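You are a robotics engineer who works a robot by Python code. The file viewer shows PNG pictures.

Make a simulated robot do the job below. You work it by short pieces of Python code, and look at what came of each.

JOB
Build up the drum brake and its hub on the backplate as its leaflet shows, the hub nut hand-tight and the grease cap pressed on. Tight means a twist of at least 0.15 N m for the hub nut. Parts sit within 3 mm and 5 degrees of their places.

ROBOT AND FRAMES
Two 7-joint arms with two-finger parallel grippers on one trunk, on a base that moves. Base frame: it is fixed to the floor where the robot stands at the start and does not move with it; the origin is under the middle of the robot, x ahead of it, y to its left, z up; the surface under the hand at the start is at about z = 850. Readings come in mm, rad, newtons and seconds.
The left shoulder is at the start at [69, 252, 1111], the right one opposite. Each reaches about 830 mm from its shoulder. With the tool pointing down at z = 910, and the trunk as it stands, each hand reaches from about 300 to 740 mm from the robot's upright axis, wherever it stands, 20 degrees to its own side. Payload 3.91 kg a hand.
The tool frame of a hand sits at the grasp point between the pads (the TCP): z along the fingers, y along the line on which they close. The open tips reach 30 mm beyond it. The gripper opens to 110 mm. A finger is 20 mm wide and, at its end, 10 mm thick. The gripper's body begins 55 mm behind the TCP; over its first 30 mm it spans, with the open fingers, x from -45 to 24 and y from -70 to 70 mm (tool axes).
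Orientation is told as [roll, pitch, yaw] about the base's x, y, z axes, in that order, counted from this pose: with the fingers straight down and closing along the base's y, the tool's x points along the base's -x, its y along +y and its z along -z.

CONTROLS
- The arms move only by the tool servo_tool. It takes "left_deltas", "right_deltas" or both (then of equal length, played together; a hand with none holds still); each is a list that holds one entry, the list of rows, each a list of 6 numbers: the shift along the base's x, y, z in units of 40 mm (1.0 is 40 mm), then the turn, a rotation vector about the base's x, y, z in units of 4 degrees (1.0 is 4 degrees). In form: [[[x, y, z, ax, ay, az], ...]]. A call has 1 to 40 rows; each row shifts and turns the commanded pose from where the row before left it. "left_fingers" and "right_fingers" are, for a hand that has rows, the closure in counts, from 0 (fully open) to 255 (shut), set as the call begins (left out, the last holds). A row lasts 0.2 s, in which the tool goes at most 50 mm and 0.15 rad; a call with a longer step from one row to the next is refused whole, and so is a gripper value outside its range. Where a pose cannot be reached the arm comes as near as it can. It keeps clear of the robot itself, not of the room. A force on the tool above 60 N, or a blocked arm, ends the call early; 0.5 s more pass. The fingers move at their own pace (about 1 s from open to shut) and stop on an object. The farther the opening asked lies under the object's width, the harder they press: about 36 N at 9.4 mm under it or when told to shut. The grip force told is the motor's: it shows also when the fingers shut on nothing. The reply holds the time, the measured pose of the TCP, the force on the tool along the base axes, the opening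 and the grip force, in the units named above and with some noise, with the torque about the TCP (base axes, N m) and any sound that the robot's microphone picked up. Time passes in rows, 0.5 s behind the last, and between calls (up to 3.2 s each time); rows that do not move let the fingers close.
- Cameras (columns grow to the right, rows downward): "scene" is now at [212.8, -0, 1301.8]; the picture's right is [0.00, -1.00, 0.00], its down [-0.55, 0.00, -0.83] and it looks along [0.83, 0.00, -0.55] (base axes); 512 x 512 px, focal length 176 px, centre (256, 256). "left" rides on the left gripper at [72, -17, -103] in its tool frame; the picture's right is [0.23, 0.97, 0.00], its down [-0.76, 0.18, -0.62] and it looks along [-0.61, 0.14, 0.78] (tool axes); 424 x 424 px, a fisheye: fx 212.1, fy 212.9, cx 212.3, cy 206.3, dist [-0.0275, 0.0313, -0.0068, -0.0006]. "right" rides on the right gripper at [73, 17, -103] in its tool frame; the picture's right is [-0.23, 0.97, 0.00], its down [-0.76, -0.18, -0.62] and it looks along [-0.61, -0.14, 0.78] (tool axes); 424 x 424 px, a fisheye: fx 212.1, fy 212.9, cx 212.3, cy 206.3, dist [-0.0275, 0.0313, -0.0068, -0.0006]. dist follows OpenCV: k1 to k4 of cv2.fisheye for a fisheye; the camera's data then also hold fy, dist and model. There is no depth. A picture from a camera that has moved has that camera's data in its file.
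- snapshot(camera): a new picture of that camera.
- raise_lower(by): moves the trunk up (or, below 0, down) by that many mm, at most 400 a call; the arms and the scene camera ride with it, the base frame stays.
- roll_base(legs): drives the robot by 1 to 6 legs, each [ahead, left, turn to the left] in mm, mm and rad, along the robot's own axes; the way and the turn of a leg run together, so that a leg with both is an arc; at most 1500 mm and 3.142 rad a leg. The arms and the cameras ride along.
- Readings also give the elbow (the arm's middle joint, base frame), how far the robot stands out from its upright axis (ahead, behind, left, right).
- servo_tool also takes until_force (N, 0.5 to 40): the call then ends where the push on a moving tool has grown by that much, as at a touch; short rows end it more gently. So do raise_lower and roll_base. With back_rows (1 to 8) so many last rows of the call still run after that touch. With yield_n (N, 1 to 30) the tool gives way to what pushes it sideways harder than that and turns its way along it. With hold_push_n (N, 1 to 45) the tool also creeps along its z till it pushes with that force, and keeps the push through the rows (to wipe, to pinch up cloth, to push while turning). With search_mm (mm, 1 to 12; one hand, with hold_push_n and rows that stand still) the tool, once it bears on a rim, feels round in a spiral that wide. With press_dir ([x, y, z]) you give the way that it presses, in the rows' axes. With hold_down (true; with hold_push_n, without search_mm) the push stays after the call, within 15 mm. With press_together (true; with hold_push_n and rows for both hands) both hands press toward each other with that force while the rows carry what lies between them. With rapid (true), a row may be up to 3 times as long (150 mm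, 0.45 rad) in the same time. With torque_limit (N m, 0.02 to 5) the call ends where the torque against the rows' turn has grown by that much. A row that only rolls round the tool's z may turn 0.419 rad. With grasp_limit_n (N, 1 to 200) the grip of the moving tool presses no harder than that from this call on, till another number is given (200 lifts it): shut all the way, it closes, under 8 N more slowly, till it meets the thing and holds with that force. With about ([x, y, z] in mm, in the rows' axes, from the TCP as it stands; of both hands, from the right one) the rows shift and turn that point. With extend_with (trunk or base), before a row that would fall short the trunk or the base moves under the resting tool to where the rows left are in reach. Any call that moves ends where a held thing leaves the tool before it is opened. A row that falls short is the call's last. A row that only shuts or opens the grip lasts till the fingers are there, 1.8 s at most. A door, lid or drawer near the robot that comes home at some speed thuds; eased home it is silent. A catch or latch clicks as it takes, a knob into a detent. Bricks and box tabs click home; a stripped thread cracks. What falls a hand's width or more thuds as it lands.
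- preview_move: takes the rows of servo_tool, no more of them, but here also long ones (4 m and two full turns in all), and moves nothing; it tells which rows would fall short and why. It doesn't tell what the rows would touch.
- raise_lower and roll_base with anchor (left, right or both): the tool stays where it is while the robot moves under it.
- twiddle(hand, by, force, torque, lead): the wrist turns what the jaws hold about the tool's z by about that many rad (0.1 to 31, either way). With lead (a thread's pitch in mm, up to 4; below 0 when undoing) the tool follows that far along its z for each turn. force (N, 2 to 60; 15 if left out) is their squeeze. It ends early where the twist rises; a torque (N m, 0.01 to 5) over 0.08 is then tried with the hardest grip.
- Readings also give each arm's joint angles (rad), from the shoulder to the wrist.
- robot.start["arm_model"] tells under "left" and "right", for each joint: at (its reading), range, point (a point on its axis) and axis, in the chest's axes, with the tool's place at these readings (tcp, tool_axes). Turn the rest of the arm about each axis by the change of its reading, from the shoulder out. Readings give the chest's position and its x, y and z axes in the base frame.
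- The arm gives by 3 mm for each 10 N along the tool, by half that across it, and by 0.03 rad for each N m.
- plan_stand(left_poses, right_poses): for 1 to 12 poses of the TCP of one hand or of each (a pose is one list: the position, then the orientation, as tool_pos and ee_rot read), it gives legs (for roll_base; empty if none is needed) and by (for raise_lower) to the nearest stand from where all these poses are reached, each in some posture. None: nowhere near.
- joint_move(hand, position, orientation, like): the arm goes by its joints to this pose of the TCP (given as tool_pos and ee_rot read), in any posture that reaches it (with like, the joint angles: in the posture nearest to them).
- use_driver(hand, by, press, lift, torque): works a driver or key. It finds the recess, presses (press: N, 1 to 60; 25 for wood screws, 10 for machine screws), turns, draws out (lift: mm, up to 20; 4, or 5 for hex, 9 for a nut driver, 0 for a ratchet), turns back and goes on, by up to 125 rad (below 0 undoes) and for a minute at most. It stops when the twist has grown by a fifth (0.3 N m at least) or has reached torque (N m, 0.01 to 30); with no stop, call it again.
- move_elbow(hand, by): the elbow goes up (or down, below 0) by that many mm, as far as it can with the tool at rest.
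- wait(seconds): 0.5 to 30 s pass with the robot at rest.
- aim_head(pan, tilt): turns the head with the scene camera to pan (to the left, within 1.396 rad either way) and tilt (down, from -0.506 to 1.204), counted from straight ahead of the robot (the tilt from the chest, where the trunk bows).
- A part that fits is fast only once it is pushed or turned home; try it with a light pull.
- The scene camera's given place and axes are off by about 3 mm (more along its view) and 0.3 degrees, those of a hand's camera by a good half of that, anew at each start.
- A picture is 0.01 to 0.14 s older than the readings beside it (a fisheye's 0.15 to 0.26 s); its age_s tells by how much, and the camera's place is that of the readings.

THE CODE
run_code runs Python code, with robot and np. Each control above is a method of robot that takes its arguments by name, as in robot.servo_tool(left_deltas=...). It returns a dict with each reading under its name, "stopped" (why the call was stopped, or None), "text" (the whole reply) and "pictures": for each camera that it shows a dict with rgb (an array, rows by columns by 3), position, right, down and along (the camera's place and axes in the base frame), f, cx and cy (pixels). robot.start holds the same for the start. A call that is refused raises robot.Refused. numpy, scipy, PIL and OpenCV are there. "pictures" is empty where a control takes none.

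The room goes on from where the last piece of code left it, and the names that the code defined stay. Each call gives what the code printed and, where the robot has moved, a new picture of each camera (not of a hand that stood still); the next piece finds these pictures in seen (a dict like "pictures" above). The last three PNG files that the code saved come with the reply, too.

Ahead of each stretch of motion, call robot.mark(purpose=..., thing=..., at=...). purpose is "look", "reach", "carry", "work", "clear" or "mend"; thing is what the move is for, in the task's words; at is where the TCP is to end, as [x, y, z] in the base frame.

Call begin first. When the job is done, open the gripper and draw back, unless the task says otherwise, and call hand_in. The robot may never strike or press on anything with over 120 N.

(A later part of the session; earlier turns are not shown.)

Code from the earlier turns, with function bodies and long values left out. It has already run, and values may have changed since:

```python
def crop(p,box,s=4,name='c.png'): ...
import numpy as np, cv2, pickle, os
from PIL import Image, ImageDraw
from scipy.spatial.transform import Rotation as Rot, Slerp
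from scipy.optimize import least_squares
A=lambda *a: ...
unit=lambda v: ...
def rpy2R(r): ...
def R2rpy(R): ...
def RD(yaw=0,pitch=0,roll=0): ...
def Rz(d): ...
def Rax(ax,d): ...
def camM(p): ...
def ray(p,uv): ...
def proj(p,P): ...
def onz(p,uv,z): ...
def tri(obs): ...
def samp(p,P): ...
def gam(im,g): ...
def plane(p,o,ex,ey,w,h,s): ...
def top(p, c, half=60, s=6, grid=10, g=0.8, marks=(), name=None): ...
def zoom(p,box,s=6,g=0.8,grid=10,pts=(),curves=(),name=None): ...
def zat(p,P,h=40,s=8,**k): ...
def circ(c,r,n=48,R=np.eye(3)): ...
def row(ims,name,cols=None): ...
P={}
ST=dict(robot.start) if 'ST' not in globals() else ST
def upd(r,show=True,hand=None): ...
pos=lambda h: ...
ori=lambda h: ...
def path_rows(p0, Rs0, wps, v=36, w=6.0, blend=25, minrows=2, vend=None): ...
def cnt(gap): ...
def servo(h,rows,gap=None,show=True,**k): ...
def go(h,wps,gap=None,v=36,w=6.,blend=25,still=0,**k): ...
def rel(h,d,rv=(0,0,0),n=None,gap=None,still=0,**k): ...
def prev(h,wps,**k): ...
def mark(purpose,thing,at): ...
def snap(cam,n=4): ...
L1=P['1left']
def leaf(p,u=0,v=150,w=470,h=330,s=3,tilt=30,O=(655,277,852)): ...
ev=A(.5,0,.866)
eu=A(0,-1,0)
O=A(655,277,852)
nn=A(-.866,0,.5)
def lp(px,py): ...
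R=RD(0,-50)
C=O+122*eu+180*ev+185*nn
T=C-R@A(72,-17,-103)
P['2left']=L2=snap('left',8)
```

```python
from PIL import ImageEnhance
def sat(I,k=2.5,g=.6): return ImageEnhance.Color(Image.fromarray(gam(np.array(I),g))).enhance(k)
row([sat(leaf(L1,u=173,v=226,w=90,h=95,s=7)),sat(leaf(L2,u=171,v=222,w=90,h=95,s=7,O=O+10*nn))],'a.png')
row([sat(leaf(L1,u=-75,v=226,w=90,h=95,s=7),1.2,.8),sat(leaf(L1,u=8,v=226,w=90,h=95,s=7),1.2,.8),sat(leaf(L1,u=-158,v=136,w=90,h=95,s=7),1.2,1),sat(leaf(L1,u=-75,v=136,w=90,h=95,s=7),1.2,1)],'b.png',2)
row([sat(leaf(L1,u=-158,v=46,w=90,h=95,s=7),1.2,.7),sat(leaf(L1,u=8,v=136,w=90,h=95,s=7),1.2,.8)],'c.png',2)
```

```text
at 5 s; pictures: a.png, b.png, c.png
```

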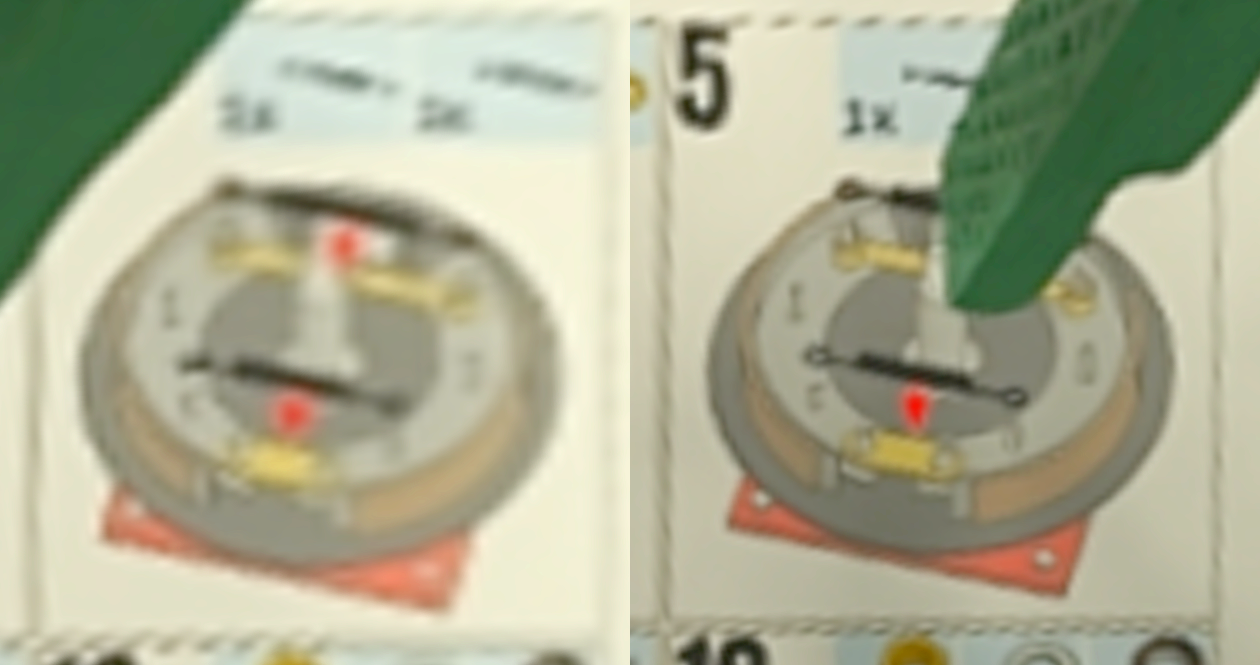

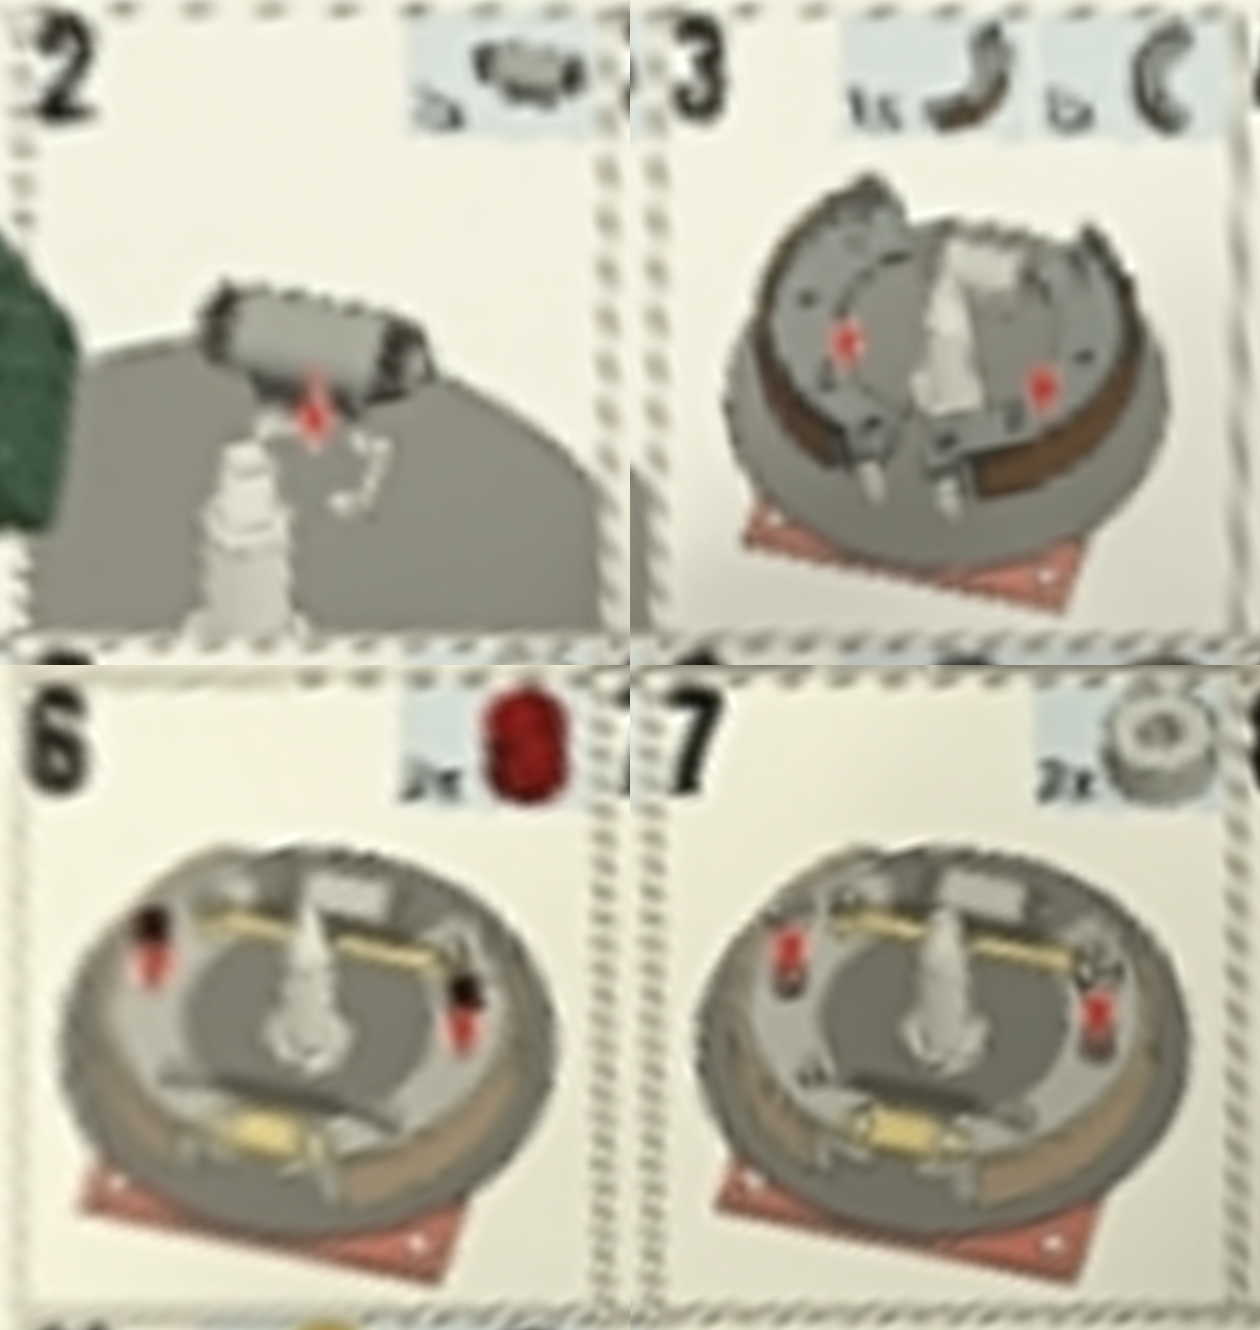

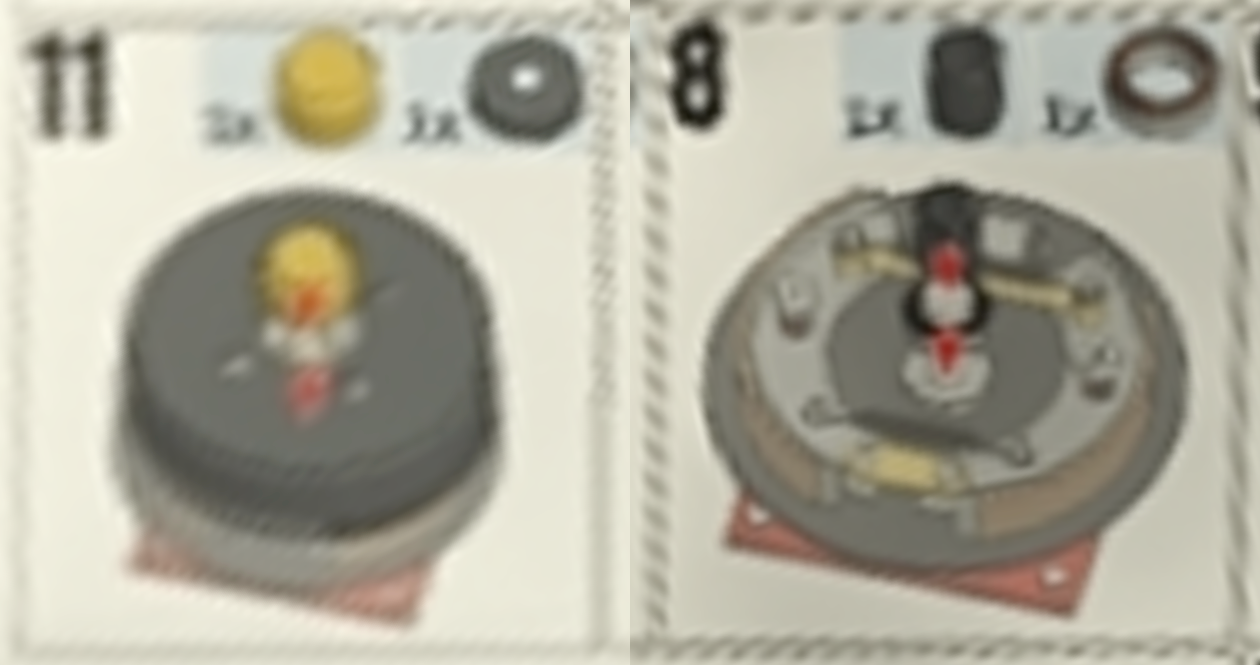

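```python
def pz(p,yaw=0,pitch=0): return [float(x) for x in p]+[float(x) for x in R2rpy(RD(yaw,pitch))]
def ps(l=None,r=None):
    k={}
    if l: k['left_poses']=l
    if r: k['right_poses']=r
    o=robot.plan_stand(**k); print(o['text'].replace('\n',' | '))
ps([pz([500,440,885]),pz([590,515,880]),pz([540,-90,930],-90),pz([610,-95,915],-90),pz([540,-90,1020],0)])
ps([pz([955,60,880])])
ps([pz([930,-110,890],-90)])
ps(None,[pz([930,-110,890],90)])
ps(None,[pz([800,-320,900],0)])
ps(None,[pz([760,-150,880],90)])
ps(None,[pz([358,-438,880]),pz([405,-295,890],90),pz([470,-85,920],90),pz([730,-600,930])])
ps([pz([955,60,880]),pz([540,-90,1020],0)],[pz([930,-110,890],90),pz([470,-85,920],90)])
print(ST['stands out'],ST['chest position'],ST['left_elbow'],ST['left_joint angles'])
```

```text
legs: [[150.0, -75.0, 0.0]] | by: 0.0
legs: [[300.0, -150.0, 0.0], [0.0, 0.0, -0.524]] | by: 100.0
legs: [[225.0, -225.0, 0.0], [0.0, 0.0, -0.524]] | by: 0.0
legs: [[225.0, 75.0, 0.0], [0.0, 0.0, 0.524]] | by: 0.0
legs: [[225.0, 0.0, 0.0]] | by: 0.0
legs: [[225.0, 0.0, 0.0]] | by: 0.0
legs: [[75.0, -300.0, 0.0], [0.0, 0.0, 0.262]] | by: 100.0
legs: None | by: None
[740.0, 299.0, 470.0, 545.0] [50.7, 0.7, 1121.2] [364.5, 401.9, 1165.5] [2.244, 0.553, -1.534, 1.491, -2.166, 1.21, -2.105]
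at 5 s; pictures: scene
```

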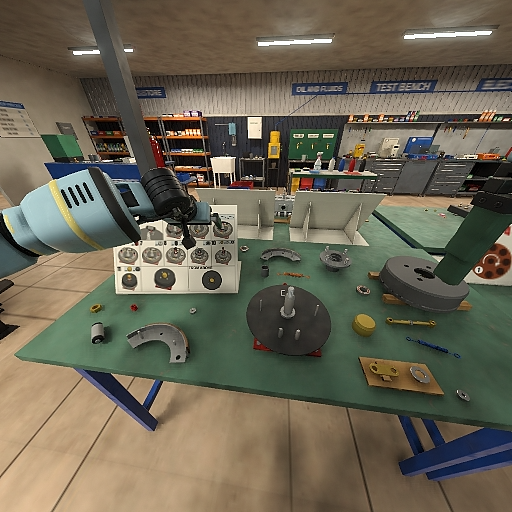

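```python
for c in ('left','scene'):
    qs=[robot.snapshot(camera=c)['pictures'][c] for _ in range(8)]
    print(c,np.std([q['position'] for q in qs],0),np.std([q['along'] for q in qs],0)*1000,np.std([q['rgb'].astype(float) for q in qs],0).mean())
P['2scene']=snap('scene',6)
for k,p in P.items():
    p.setdefault('cam',k[1:])
    if p['cam']!='scene':
        print(k,p['R'].T@(p['position']-p['tcp']),(camM(p)@p['R']).round(4).tolist())
row([zoom(P['0left'],(140,0,280,50),5,g=1),zoom(P['0right'],(190,0,330,50),5,g=1)],'a.png',1)
zoom(P['2scene'],(240,275,340,362),11,name='b.png')
row([zoom(P['0left'],(65,110,170,215),7,g=.6),zoom(P['0right'],(245,112,350,217),7,g=.6)],'c.png')
```

```text
left [0. 0. 0.] [0. 0. 0.] 4.398888648619458
scene [0. 0. 0.] [0. 0. 0.] 0.7048752053807444
0left [  73.2   -16.4  -102.27] [[0.2283, 0.9735, -0.001], [-0.7624, 0.1782, -0.6223], [-0.6056, 0.143, 0.7828]]
0right [  71.5    17.8  -102.07] [[-0.2268, 0.974, 0.001], [-0.7624, -0.1769, -0.6224], [-0.606, -0.142, 0.7826]]
1left [  73.52  -17.09 -102.19] [[0.2259, 0.9742, -0.0007], [-0.7602, 0.1759, -0.6253], [-0.609, 0.1419, 0.7804]]
2left [  74.89  -18.33 -104.33] [[0.2284, 0.9736, -0.0022], [-0.762, 0.1774, -0.6228], [-0.606, 0.1439, 0.7824]]
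at 5 s; pictures: a.png, b.png, c.png
```

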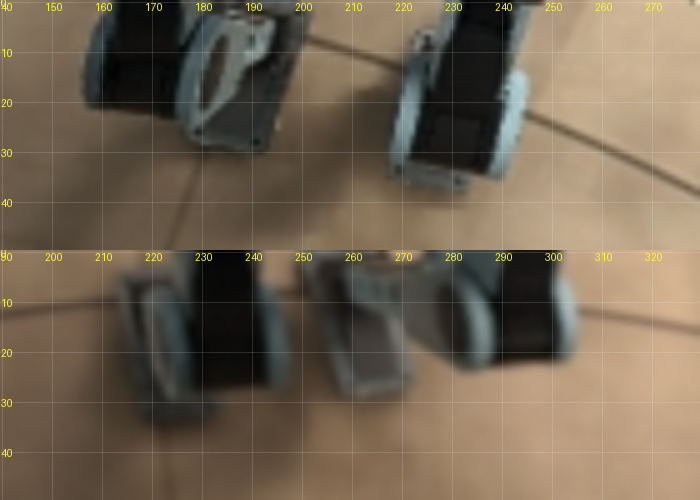

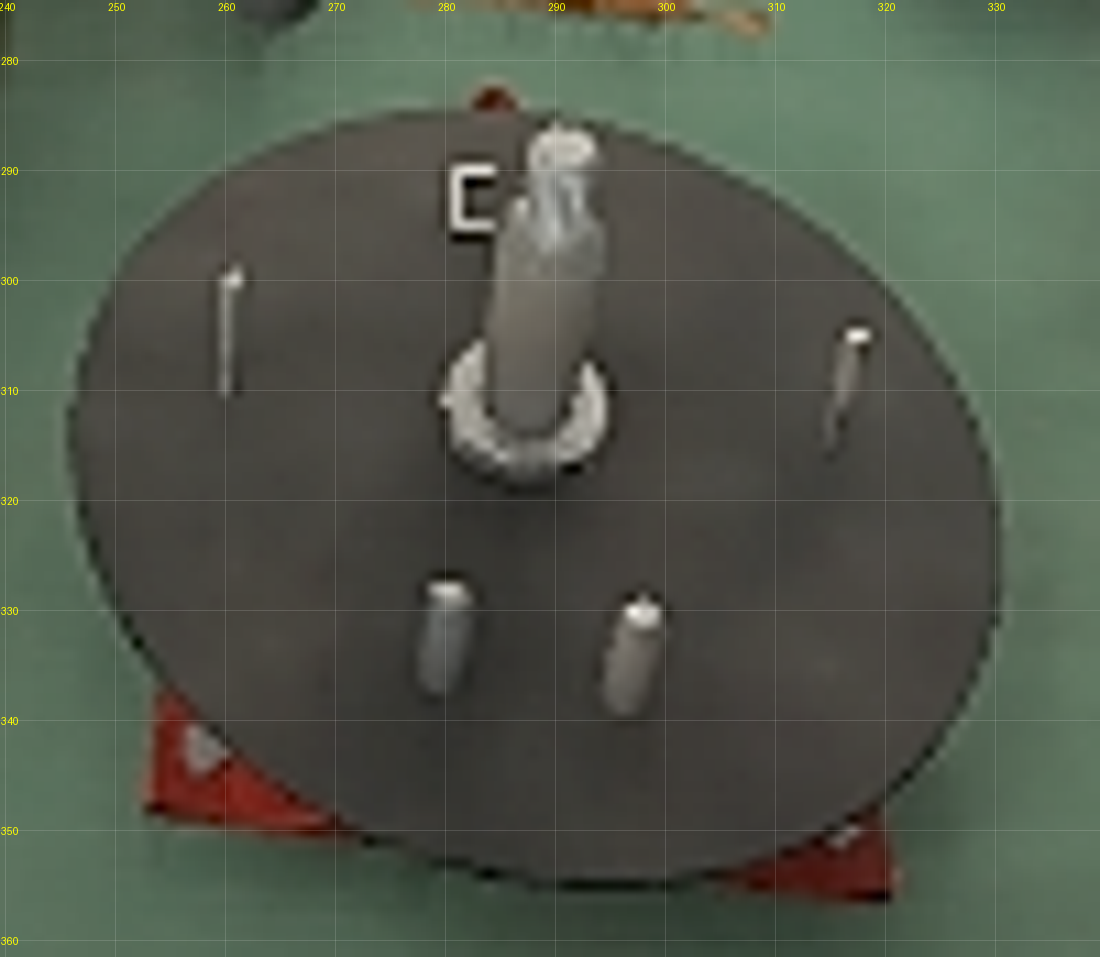

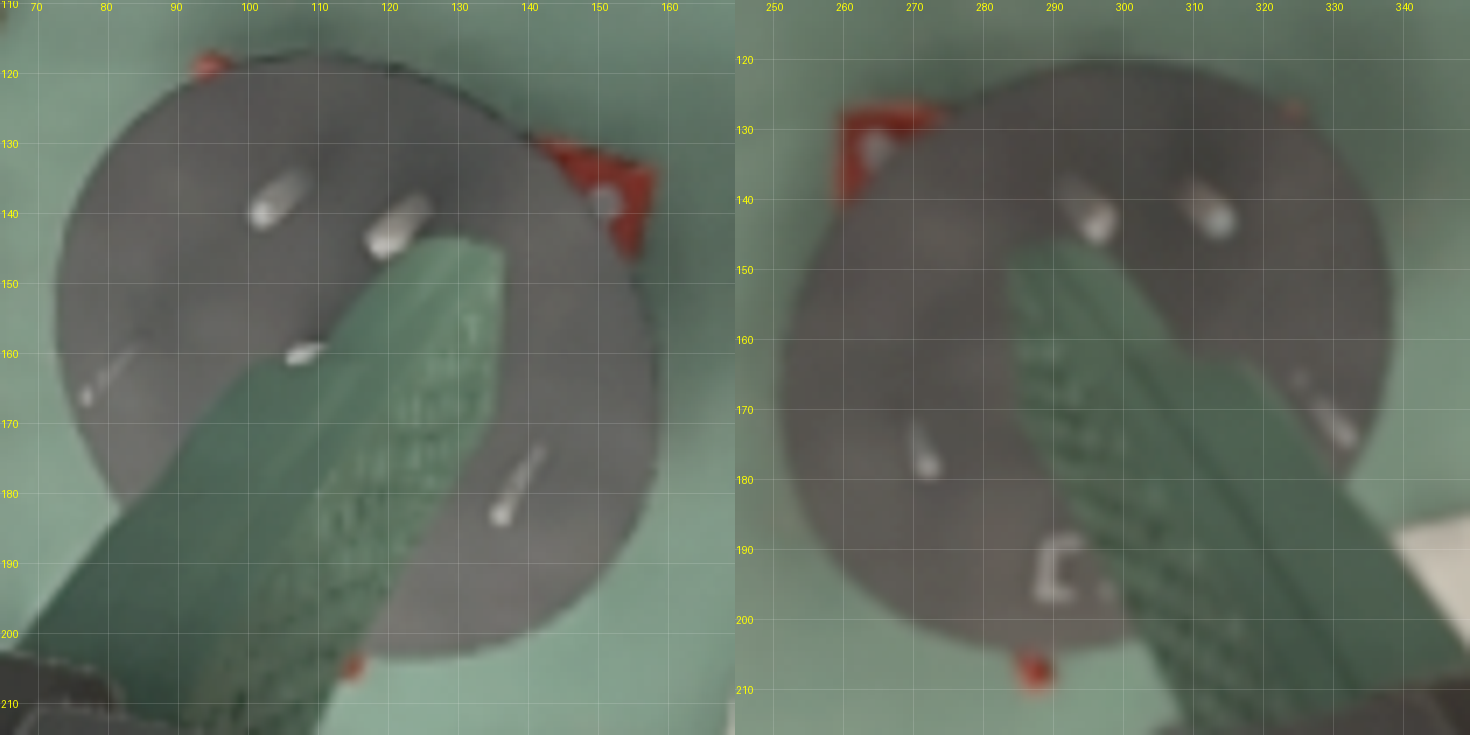

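```python
D={'left':[],'right':[]}
for i in range(8):
    upd(robot.wait(seconds=0.5),False)
    for h in D:
        p=robot.snapshot(camera=h)['pictures'][h]
        D[h].append(np.r_[pos(h),np.degrees(ST[h+'_ee_rot']),p['position'],ori(h).T@(p['position']-pos(h)),np.degrees(Rot.from_matrix(camM(p)@ori(h)).as_rotvec()),A(ST['robot x, y, heading'])])
np.set_printoptions(linewidth=200)
for h in D: print(np.array(D[h])); print(np.mean(D[h],0)); print(np.std(D[h],0))
print(P['2left']['position'])
```

```text
[[ 710.4   173.   1089.1     0.    -50.13   -0.06  582.2   155.   1098.4    75.03  -18.13 -104.35   32.55   25.73  -73.74    0.7    -0.2     0.  ]
 [ 710.3   173.1  1089.1     0.    -50.13   -0.06  582.1   155.1  1098.4    75.03  -18.13 -104.35   32.54   25.72  -73.74    0.7    -0.2     0.  ]
 [ 710.3   173.2  1089.1     0.    -50.13   -0.06  582.2   155.1  1098.4    74.96  -18.23 -104.27   32.55   25.72  -73.73    0.7    -0.2     0.  ]
 [ 710.3   173.2  1089.1     0.    -50.13   -0.06  582.2   155.1  1098.4    74.96  -18.23 -104.27   32.55   25.72  -73.73    0.7    -0.2     0.  ]
 [ 710.3   173.1  1089.1     0.    -50.13   -0.06  582.2   155.1  1098.4    74.96  -18.13 -104.27   32.54   25.72  -73.74    0.7    -0.2     0.  ]
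 [ 710.3   173.1  1089.1     0.    -50.13   -0.06  582.2   155.1  1098.4    74.96  -18.13 -104.27   32.54   25.72  -73.74    0.7    -0.2     0.  ]
 [ 710.3   173.1  1089.1     0.    -50.13   -0.06  582.2   155.1  1098.4    74.96  -18.13 -104.27   32.55   25.72  -73.74    0.7    -0.2     0.  ]
 [ 710.3   173.1  1089.1     0.    -50.13   -0.06  582.2   155.1  1098.4    74.96  -18.13 -104.27   32.55   25.72  -73.73    0.7    -0.2     0.  ]]
[ 710.31  173.11 1089.1     0.    -50.13   -0.06  582.19  155.09 1098.4    74.98  -18.15 -104.29   32.55   25.72  -73.74    0.7    -0.2     0.  ]
[0.03 0.06 0.   0.   0.   0.   0.03 0.03 0.   0.03 0.04 0.03 0.   0.   0.   0.   0.   0.  ]
[[ 347.4  -256.4  1211.7     0.     -0.06    0.    275.8  -238.6  1313.7    71.5    17.8  -102.07   27.32   34.52  -98.72    0.7    -0.2     0.  ]
 [ 347.4  -256.5  1211.7     0.     -0.06    0.    275.9  -238.6  1313.7    71.4    17.9  -102.07   27.32   34.51  -98.72    0.7    -0.2     0.  ]
 [ 347.4  -256.5  1211.7     0.     -0.06    0.    275.8  -238.6  1313.7    71.5    17.9  -102.07   27.32   34.51  -98.72    0.7    -0.2     0.  ]
 [ 347.4  -256.4  1211.7     0.     -0.06    0.    275.8  -238.6  1313.7    71.5    17.8  -102.07   27.32   34.52  -98.72    0.7    -0.2     0.  ]
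 [ 347.4  -256.4  1211.7     0.     -0.06    0.    275.8  -238.6  1313.7    71.5    17.8  -102.07   27.32   34.52  -98.72    0.7    -0.2     0.  ]
 [ 347.4  -256.4  1211.7     0.     -0.06    0.    275.8  -238.6  1313.7    71.5    17.8  -102.07   27.32   34.52  -98.72    0.7    -0.2     0.  ]
 [ 347.4  -256.4  1211.7     0.     -0.06    0.    275.8  -238.6  1313.7    71.5    17.8  -102.07   27.32   34.52  -98.72    0.7    -0.2     0.  ]
 [ 347.4  -256.4  1211.7     0.     -0.06    0.    275.8  -238.6  1313.7    71.5    17.8  -102.07   27.32   34.52  -98.72    0.7    -0.2     0.  ]]
[ 347.4  -256.43 1211.7     0.     -0.06    0.    275.81 -238.6  1313.7    71.49   17.82 -102.07   27.32   34.52  -98.72    0.7    -0.2     0.  ]
[0.   0.04 0.   0.   0.   0.   0.03 0.   0.   0.03 0.04 0.   0.   0.   0.   0.   0.   0.  ]
[ 582.4  154.8 1098.4]
at 9 s; pictures: scene
```

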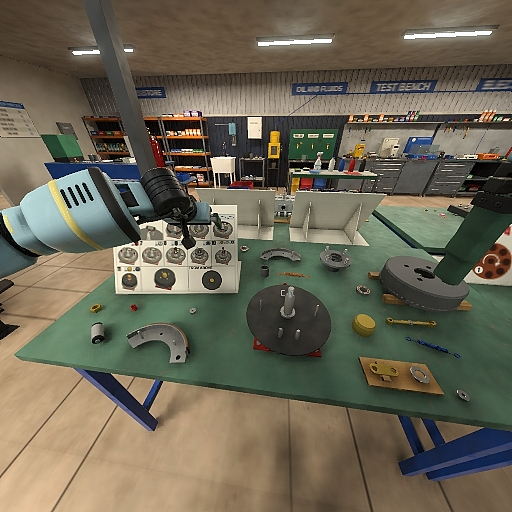

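```python
for k in ('0scene','1scene','2scene'): print(k,P[k]['position'],P[k]['along']*1000,P[k]['right']*1000)
def gray(im): return cv2.cvtColor(im,cv2.COLOR_RGB2GRAY).astype(np.float32)
def shift(a,b):
    w=cv2.createHanningWindow(a.shape[::-1],cv2.CV_32F); return cv2.phaseCorrelate(a,b,w)
for k in ('1scene','2scene'):
    print(k,shift(gray(P['0scene']['rgb'])[300:428,250:480].copy(),gray(P[k]['rgb'])[300:428,250:480].copy()))
# is the gripper fixed in the picture?
for k in ('1left','2left'):
    print(k,shift(gray(P['0left']['rgb'])[232:380,100:320].copy(),gray(P[k]['rgb'])[232:380,100:320].copy()))
M=robot.start['arm_model']
def fkc(h,q):
    m=M[h]; R=np.eye(3); t=np.zeros(3); pts=[]
    for a,p,ax,qi in zip(m['at'],m['point'],m['axis'],q):
        pts.append(R@A(p)+t); Ri=Rot.from_rotvec(unit(ax)*(qi-a)).as_matrix(); t=t+R@(A(p)-Ri@A(p)); R=R@Ri
    return R@A(m['tcp'])+t,R@A(m['tool_axes']).T,np.array(pts)
def fk(h,q,cp=None,ca=None):
    cp=A(ST['chest position']) if cp is None else cp; C=A(ST['chest axes']).T if ca is None else ca
    t,R,pts=fkc(h,q); return C@t+cp,C@R,pts@C.T+cp
for h in ('left','right'):
    t,R,pts=fk(h,ST[h+'_joint angles']); print(t,pos(h),np.degrees(R2rpy(R)),ST[h+'_elbow'],pts[3],ST['chest position'])
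```

```text
0scene [ 212.8    0.  1301.8] [ 833.8    0.  -552. ] [    0. -1000.     0.]
1scene [ 212.3    0.  1303.5] [ 833.8    0.  -552.1] [    0.  -1000.     -0.1]
2scene [ 212.3    0.1 1303.5] [ 833.8    0.  -552. ] [    0. -1000.     0.]
1scene ((-0.34004600930346385, 0.1725336015676291), 0.8888997581476966)
2scene ((-0.3093149969711817, 0.17580589784637368), 0.9244019383564591)
1left ((0.5040544556706834, 0.12356017186688462), 0.8865804421884043)
2left ((0.548043619035198, 0.1511628775140963), 0.9091188652886285)
[ 709.44  173.42 1086.99] [ 710.3  173.1 1089.1] [  0.11 -50.07  -0.05] [362.9, 401.9, 1163.6] [ 362.4   402.6  1163.11] [50.7, 0.7, 1121.2]
[ 348.06 -255.29 1210.42] [ 347.4 -256.4 1211.7] [ 0.08 -0.04 -0.09] [126.9, -465.1, 1364.6] [ 124.69 -465.24 1361.96] [50.7, 0.7, 1121.2]
at 9 s; pictures: none, as the robot has not moved
```

```python
def ecc(a,b,init=(0,0),sig=1):
    W=np.array([[1,0,init[0]],[0,1,init[1]]],np.float32)
    try: cc,W=cv2.findTransformECC(a,b,W,cv2.MOTION_TRANSLATION,(3,60,1e-5),None,sig)
    except cv2.error: return 0,None
    return cc,W[:,2]
for k in ('1scene','2scene'):
    print(k,ecc(gray(P['0scene']['rgb'])[300:428,250:480].copy(),gray(P[k]['rgb'])[300:428,250:480].copy()),ecc(gray(P['0scene']['rgb'])[100:180,250:400].copy(),gray(P[k]['rgb'])[100:180,250:400].copy()))
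for k in ('1left','2left'):
    print(k,ecc(gray(P['0left']['rgb'])[310:360,180:280].copy(),gray(P[k]['rgb'])[310:360,180:280].copy()))
def match(pa,pb,X,ex,ey,w=30,sr=12,s=2,blur=1.0):
    a=gray(plane(pa,X,ex,ey,w,w,s)); b=gray(plane(pb,X,ex,ey,w+2*sr,w+2*sr,s))
    a=cv2.GaussianBlur(a,(0,0),blur*s); b=cv2.GaussianBlur(b,(0,0),blur*s)
    r=cv2.matchTemplate(b,a,cv2.TM_CCOEFF_NORMED); _,m,_,l=cv2.minMaxLoc(r)
    cc,t=ecc(a,b,l)
    if t is None: return 0,None
    d=t/s-sr
    if abs(d).max()>sr: return 0,None
    return cc,proj(pb,A(X)+d[0]*A(ex)+d[1]*A(ey))
OBS=[]  # (picture, point name, uv, sigma)
n=0
for u in np.arange(-190,215,27):
  for v in np.arange(20,290,27):
    X=O+10*nn+u*eu+v*ev; ob=[]
    ref=None
    a=gray(plane(L1,X,eu,-ev,30,30,2))
    if a.std()<15 or (plane(L1,X,eu,-ev,30,30,2).max(2)<12).any(): continue
    ev_=np.linalg.eigvalsh(np.cov(np.array([g.ravel() for g in np.gradient(cv2.GaussianBlur(a,(0,0),3))])))
    if ev_[0]<0.25*ev_[1]: continue
    for k,bl,sg in(('2left',.8,.25),('0left',1.6,.3),('1scene',1.6,.3),('0right',2.5,.4)):
        cc,uv=match(L1,P[k],X,eu,-ev,30,14,2,bl)
        if cc>0.93: ob.append((k,'lf%d_%d'%(u,v),uv,sg))
    if ob: OBS+=ob+[('1left',ob[0][1],proj(L1,X),.25)]
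from collections import Counter
print(Counter(o[0] for o in OBS))
```

```text
1scene (0.947565898368708, array([-0.31,  0.14], dtype=float32)) (0.9728665453563369, array([-0.02,  0.08], dtype=float32))
2scene (0.9561990667044457, array([-0.33,  0.13], dtype=float32)) (0.9724344500407751, array([-0.05,  0.1 ], dtype=float32))
1left (0.9243091250888811, array([-0.02,  0.01], dtype=float32))
2left (0.8965354061632628, array([-0.03,  0.  ], dtype=float32))
Counter({'1left': 61, '2left': 44, '1scene': 42, '0right': 32, '0left': 2})
at 9 s; pictures: none, as the robot has not moved
```

```python
ba_src=r'''
CAL={c:np.zeros(6) for c in('left','right','scene')} if 'CAL' not in globals() else CAL
PIC={} if 'PIC' not in globals() else PIC
def adj(p,d):
    q=dict(p); Mx=camM(p); q['position']=p['position']+d[:3]@Mx
    M2=Rot.from_rotvec(np.radians(d[3:])).as_matrix().T@Mx
    q['right'],q['down'],q['along']=M2; return q
def C(k):
    p=P[k] if isinstance(k,str) else k
    return adj(p,CAL[p['cam']]+(PIC.get(k,0) if isinstance(k,str) else 0))
def BA(obs,extra=None,nx=0,x0=None,fixcal=False,verbose=True,psig=(.7,.08)):
    from scipy.sparse import lil_matrix
    cn=Counter(o[1] for o in obs); obs=[o for o in obs if cn[o[1]]>1]
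    keys=sorted({o[0] for o in obs}); names=sorted({o[1] for o in obs}); ni={n:i for i,n in enumerate(names)}
    X0=np.array([tri([(C(o[0]),o[2]) for o in obs if o[1]==n])[0] for n in names])
    cams=['left','right','scene']; nk=len(keys)
    by={k:([ni[o[1]] for o in obs if o[0]==k],np.array([o[2] for o in obs if o[0]==k],float),np.array([o[3] for o in obs if o[0]==k])) for k in keys}
    sc=np.r_[[1.8]*3,[.18]*3,[1.8]*3,[.18]*3,3,3,5,[.3]*3]; sp=np.tile(np.r_[[psig[0]]*3,[psig[1]]*3],nk)
    def f(x):
        cal=x[:18].reshape(3,6); pp=x[18:18+6*nk].reshape(nk,6); X=x[18+6*nk:].reshape(-1,3); out=[]
        for i,k in enumerate(keys):
            q=adj(P[k],cal[cams.index(P[k]['cam'])]+pp[i]); idx,uv,sg=by[k]
            e=(proj(q,X[idx])-uv)/sg[:,None]; e=e/np.sqrt(np.sqrt(1+(e**2).sum(1,keepdims=True)/4)); out.append(e.ravel())
        out+= [x[:18]/sc,x[18:18+6*nk]/sp]
        if extra: out.append(extra(X,ni))
        return np.concatenate(out)
    x=np.r_[np.concatenate([CAL[c] for c in cams]),np.concatenate([PIC.get(k,np.zeros(6)) for k in keys]),X0.ravel()]
    s=least_squares(f,x,method='trf',x_scale='jac',max_nfev=25); x=s.x
    cov=np.linalg.pinv(s.jac.T@s.jac); sd=np.sqrt(np.diag(cov))
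    for i,c in enumerate(cams):
        CAL[c]=x[6*i:6*i+6]
        if verbose: print(c,CAL[c],'+-',sd[6*i:6*i+6])
    X=x[18+6*nk:].reshape(-1,3)
    for i,k in enumerate(keys):
        PIC[k]=x[18+6*i:24+6*i]; idx,uv,sg=by[k]; e=np.linalg.norm(proj(C(k),X[idx])-uv,axis=1)
        if verbose: print(k,PIC[k],'n',len(e),'med %.2f max %.2f'%(np.median(e),e.max()))
    return {n:X[i] for n,i in ni.items()}
'''
open('ba.py','w').write(ba_src); exec(ba_src)
for k,p in P.items():
    if p['cam']=='scene': p['cx']=p['cy']=255.5
MAN=[('2scene','ancL',(280.2,328.2),.4),('2scene','ancR',(298,330.1),.4),('2scene','hdL',(260.7,299.8),.4),('2scene','hdR',(317.4,304.9),.4),
('0left','ancL',(118.8,144.3),.5),('0left','ancR',(101.8,140.3),.5),('0left','hdL',(135.9,183.2),.4),('0left','hdR',(76.9,166.1),.4),
('0right','ancL',(313.7,143.3),.5),('0right','ancR',(296.3,144),.5),('0right','hdL',(331.9,174.3),.5),('0right','hdR',(272.1,178.2),.5),
('2scene','redL',(252.6,348.5),.6),('0left','redL',(158.5,133.8),.6),('2scene','redR',(320.8,355.8),.6),('0right','redR',(259.5,127),.8)]
TB=[]
for nm,X,ks in [('cupL',(578,197,854),['0left']),('wash',(395,-372,858),['0right','0left']),('cupR',(360,-438,854),['0right','0left']),('brg',(668,-380,862),['0right','0left']),('anch',(402,-295,866),['0right','0left']),('shoeh',(490,255,862),['0left','0right']),('shoeh2',(432,188,862),['0left','0right'])]:
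    ref=P['0scene']; ob=[]
    for k in ks:
        cc,uv=match(ref,P[k],X,[0,-1,0],[-1,0,0],50,18,1,2.0); print(nm,k,round(cc,2))
        if cc>.85: ob.append((k,nm,uv,.4))
    if ob: TB+=ob+[('0scene',nm,proj(ref,X),.4)]
ref=P['0scene']
for x in range(380,760,60):
  for y in range(-560,560,60):
    X=(x,y,850); a=plane(ref,X,[0,-1,0],[-1,0,0],60,60,1).astype(float)
    if ((a[...,1]-a[...,0])<8).any(): continue
    ob=[]
    for k in('0left','0right'):
        b=plane(P[k],X,[0,-1,0],[-1,0,0],70,70,1).astype(float)
        if ((b[...,1]-b[...,0])<8).any() or b[...,1].min()<80: continue
        cc,uv=match(ref,P[k],X,[0,-1,0],[-1,0,0],60,16,1,2.5)
        if cc>.95: ob.append((k,'t%d_%d'%(x,y),uv,1.2))
    #if ob: TB+=ob+[('0scene',ob[0][1],proj(ref,X),.5)]
# the scene camera hardly moved between its pictures
SS=[]
for nm in('ancL','ancR','hdL','hdR','redL','redR'):
    uv=[o[2] for o in MAN if o[0]=='2scene' and o[1]==nm][0]; SS+=[('1scene',nm,uv,.4),('0scene',nm,A(uv)+(.32,-.14),.4)]
X=BA(OBS+MAN+TB+SS)
for n in X:
    if not n.startswith('lf'): print(n,X[n])
```

```text
cupL 0left 0.61
wash 0right 0.89
wash 0left 0.91
cupR 0right 0.92
cupR 0left 0.75
brg 0right 0.73
brg 0left 0.75
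anch 0right 0.87
anch 0left 0.93
shoeh 0left 0.95
shoeh 0right 0.95
shoeh2 0left 0.97
shoeh2 0right 0.88
left [ 0.5   0.73  0.06 -0.14 -0.11 -0.12] +- [1.5  1.32 1.19 0.14 0.11 0.12]
right [ 0.14  0.05 -2.54  0.05  0.07  0.14] +- [1.56 1.44 1.36 0.15 0.13 0.12]
scene [ 3.19  3.74  0.54 -0.09  0.17  0.01] +- [1.64 1.68 1.44 0.17 0.13 0.13]
0left [-0.03  0.56  0.13 -0.06  0.01 -0.04] n 11 med 0.08 max 0.49
0right [ 0.02  0.01 -0.38  0.01  0.01  0.03] n 42 med 0.15 max 1.68
0scene [-0.1   0.02  0.09  0.   -0.02 -0.01] n 11 med 0.10 max 0.14
1left [-0.49 -0.63 -0.93  0.04 -0.01 -0.03] n 61 med 0.03 max 0.14
1scene [ 0.13  0.08 -0.05  0.    0.02  0.01] n 48 med 0.06 max 0.20
2left [ 0.59  0.19  0.81 -0.01 -0.03  0.05] n 44 med 0.03 max 0.12
2scene [ 0.14  0.11 -0.03 -0.01  0.01 -0.  ] n 6 med 0.06 max 0.17
ancL [460.78 -62.86 928.33]
ancR [ 456.6  -103.58  927.51]
anch [ 397.37 -295.97  867.06]
cupR [ 354.86 -435.87  857.24]
hdL [538.53 -18.84 939.41]
hdR [ 520.11 -165.12  940.56]
redL [455.41   2.63 850.89]
redR [ 434.08 -164.61  856.33]
shoeh [483.47 245.81 865.63]
shoeh2 [425.78 180.17 866.91]
wash [ 387.64 -367.25  865.51]
at 9 s; pictures: none, as the robot has not moved
```

```python
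from scipy.ndimage import map_coordinates
def edgepts(p,curve,ch=lambda im:im[...,1].astype(float),rng=3.,sign=None,minc=10):
    uv=proj(p,curve); t=np.gradient(uv,axis=0); nrm=np.c_[t[:,1],-t[:,0]]; nrm/=np.linalg.norm(nrm,axis=1)[:,None]+1e-9
    c=uv.mean(0); 
    if ((uv-c)*nrm).sum()<0: nrm=-nrm
    G=ch(p['rgb']); s=np.arange(-rng,rng+.01,.1); out=[]
    for q,n_ in zip(uv,nrm):
        pr=map_coordinates(G,[q[1]+s*n_[1],q[0]+s*n_[0]],order=3,mode='nearest'); g=np.gradient(pr,.1)
        g=np.abs(g) if sign is None else g*sign; i=g.argmax()
        out.append(q+s[i]*n_ if g[i]>minc and 0<i<len(s)-1 else (np.nan,np.nan))
    return np.array(out)
ims=[]
for k in('2scene','0left','0right'):
    ims.append(top(C(k),[529,-92,890],half=135,s=2.4,grid=20,g=.6,marks=[(529.3,-92,115),X['hdL'][:2],X['hdR'][:2],X['ancL'][:2],X['ancR'][:2]]))
row(ims,'a.png')
sc=C('2scene'); c0=(X['hdL']+X['hdR'])/2
def zon(p,uv,xy):
    d=ray(p,uv); t=((A(xy)-p['position'][:2])@d[:2])/(d[:2]@d[:2]); return p['position']+t*d
print(c0,'top',zon(sc,(290.5,287.8),c0[:2]),'collar',zon(sc,(287.3,310.8),c0[:2]),'hd base',zon(sc,(260,310.5),X['hdL'][:2]),'shoulder',zon(sc,(289.6,295),c0[:2]))
print('socket',onz(sc,(283.7,292.5),897))
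row([top(C('0left'),[485,420,868],half=60,s=5,g=.8),top(C('2scene'),[485,420,868],half=60,s=5,g=.8)],'b.png')
```

```text
[529.32 -91.98 939.99] top [529.52 -91.24 992.09] collar [529.31 -92.03 906.01] hd base [538.59 -17.48 895.95] shoulder [529.39 -91.71 967.09]
socket [607.13 -93.54 897.  ]
at 9 s; pictures: a.png, b.png
```

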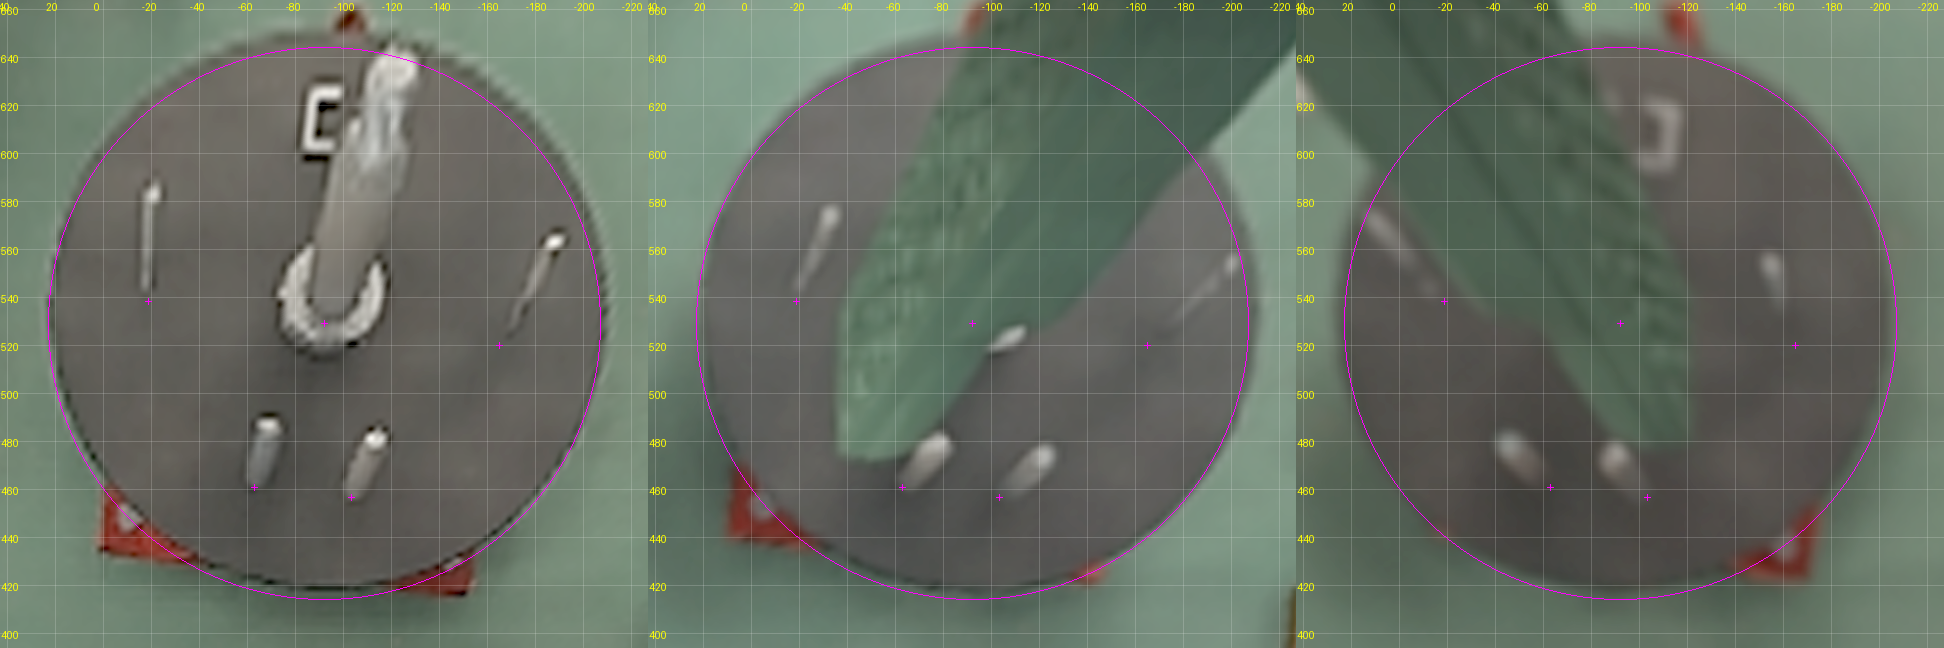

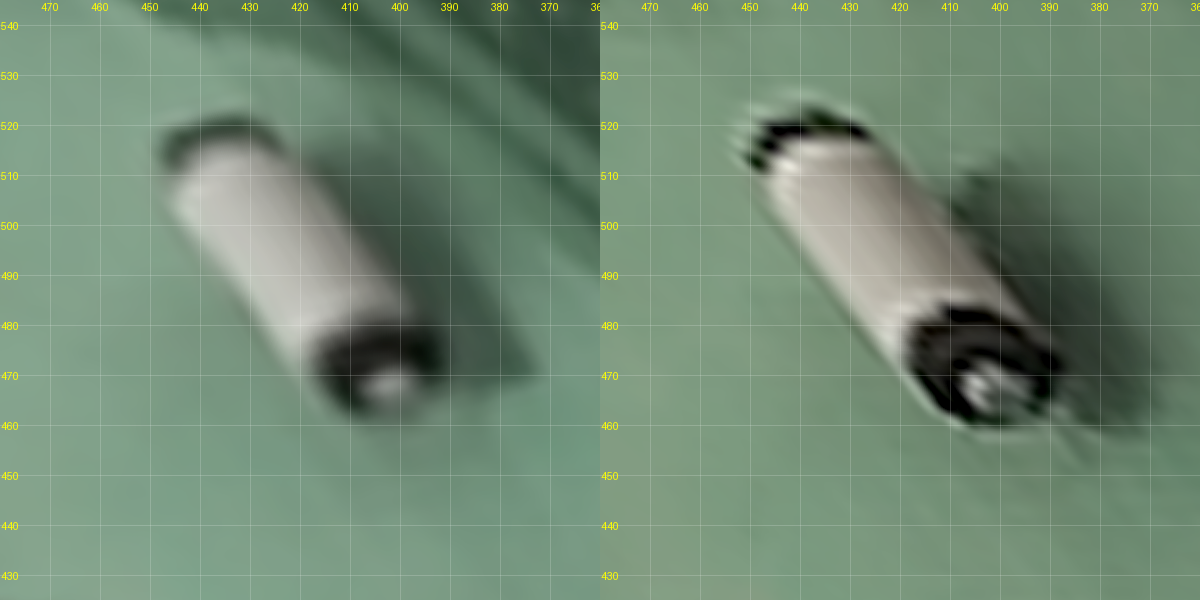

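```python
def box(p,R,x,y,z):
    c=np.array([[a,b,d] for a in x for b in y for d in z]); E=[(0,1),(2,3),(4,5),(6,7),(0,2),(1,3),(4,6),(5,7),(0,4),(1,5),(2,6),(3,7)]
    return [np.linspace(c[i],c[j],6)@R.T+p for i,j in E]
p0=P['0left']; T,R=p0['tcp'],p0['R']
cv=box(T,R,(-10,10),(55,65),(0,30))+box(T,R,(-10,10),(-65,-55),(0,30))+box(T,R,(-24,24),(-56,56),(-70,-55))
zoom(C('0scene'),(0,110,240,300),5,g=.55,curves=cv,name='a.png')
zoom(C('0left'),(30,130,380,310),4,g=.6,curves=cv,name='b.png')
```

```text
at 9 s; pictures: a.png, b.png
```

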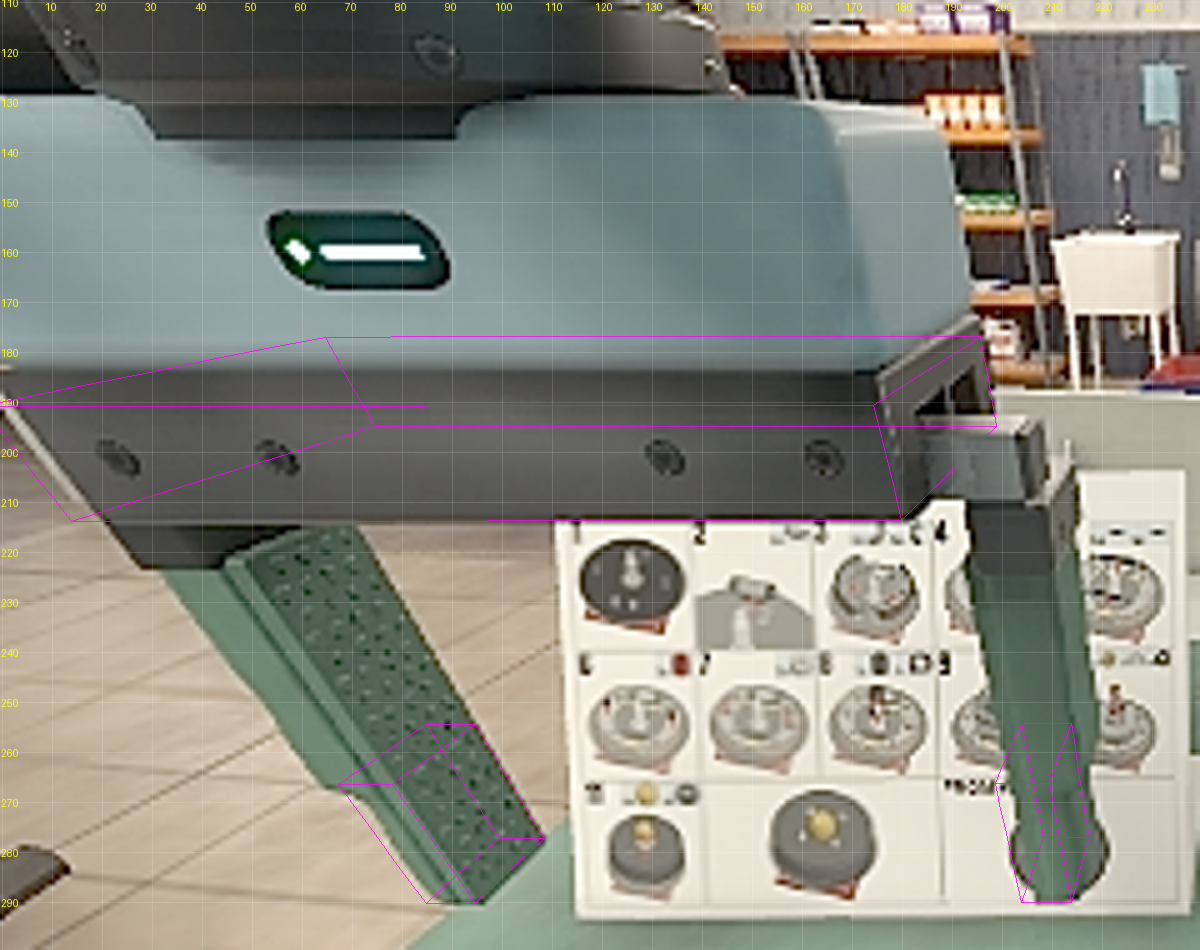

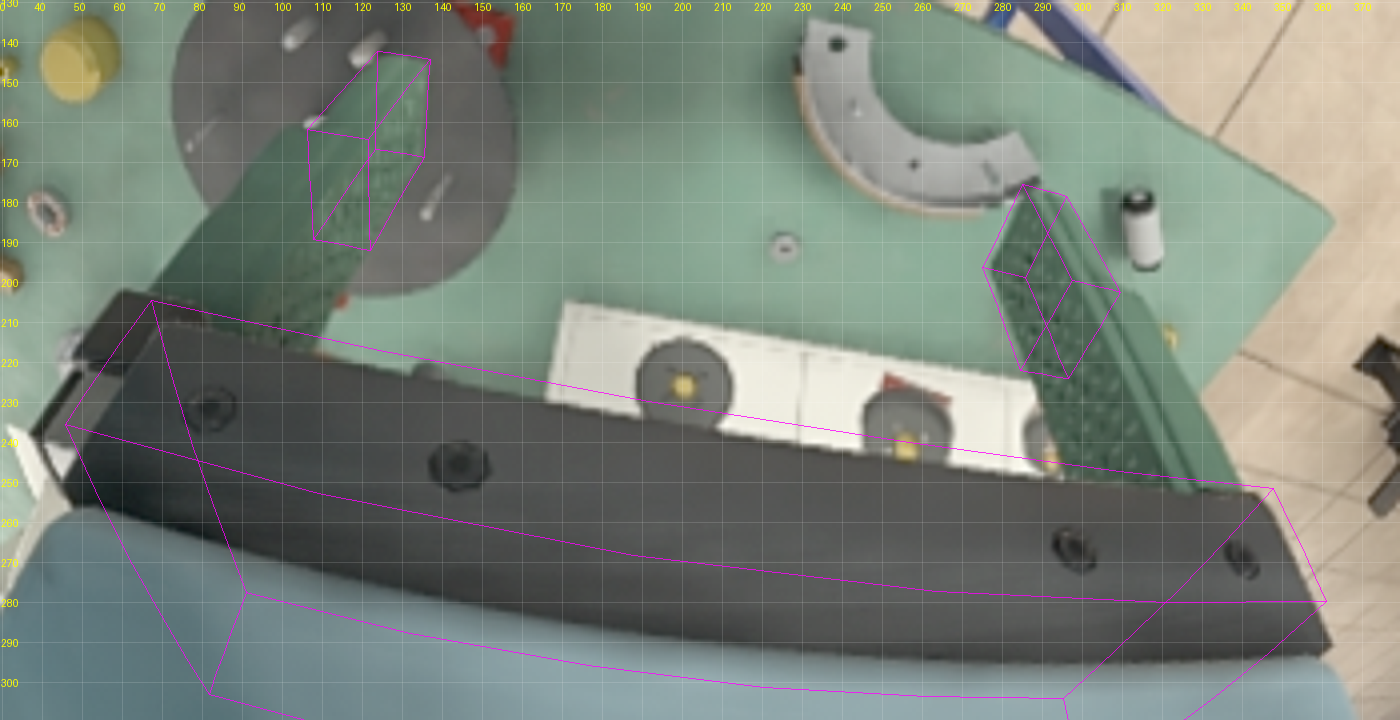

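```python
CMD={}
def shot(h,key,n=6,cmd=None):
    p=snap(h,n); P[key]=p
    if cmd is not None: p['cmd']=cmd
    if h!='scene': print(key,'off',p['R'].T@(p['position']-p['tcp']))
    return C(key)
mark('reach','wheel cylinder',[492,420,945])
go('left',[([505,405,1010],RD(36)),([492,420,945],RD(36))],gap=56)
p=shot('left','3left')
row([zoom(p,(130,70,300,240),4),top(p,[492,420,868],half=57,s=6)],'a.png')
```

```text
left pos [493.4 418.4 944.3] rpy [-0.06 -0.29 36.33] F [0.1 1.1 0.2] T [0.01 0.   0.  ] gap 55.5 gf 0.0
   t=12.5 stopped: None ["left joints allow a turn about the tool's z of: [1.047, -4.887]"]
3left off [  73.52  -16.05 -102.85]
at 12 s; pictures: scene, left, a.png
```

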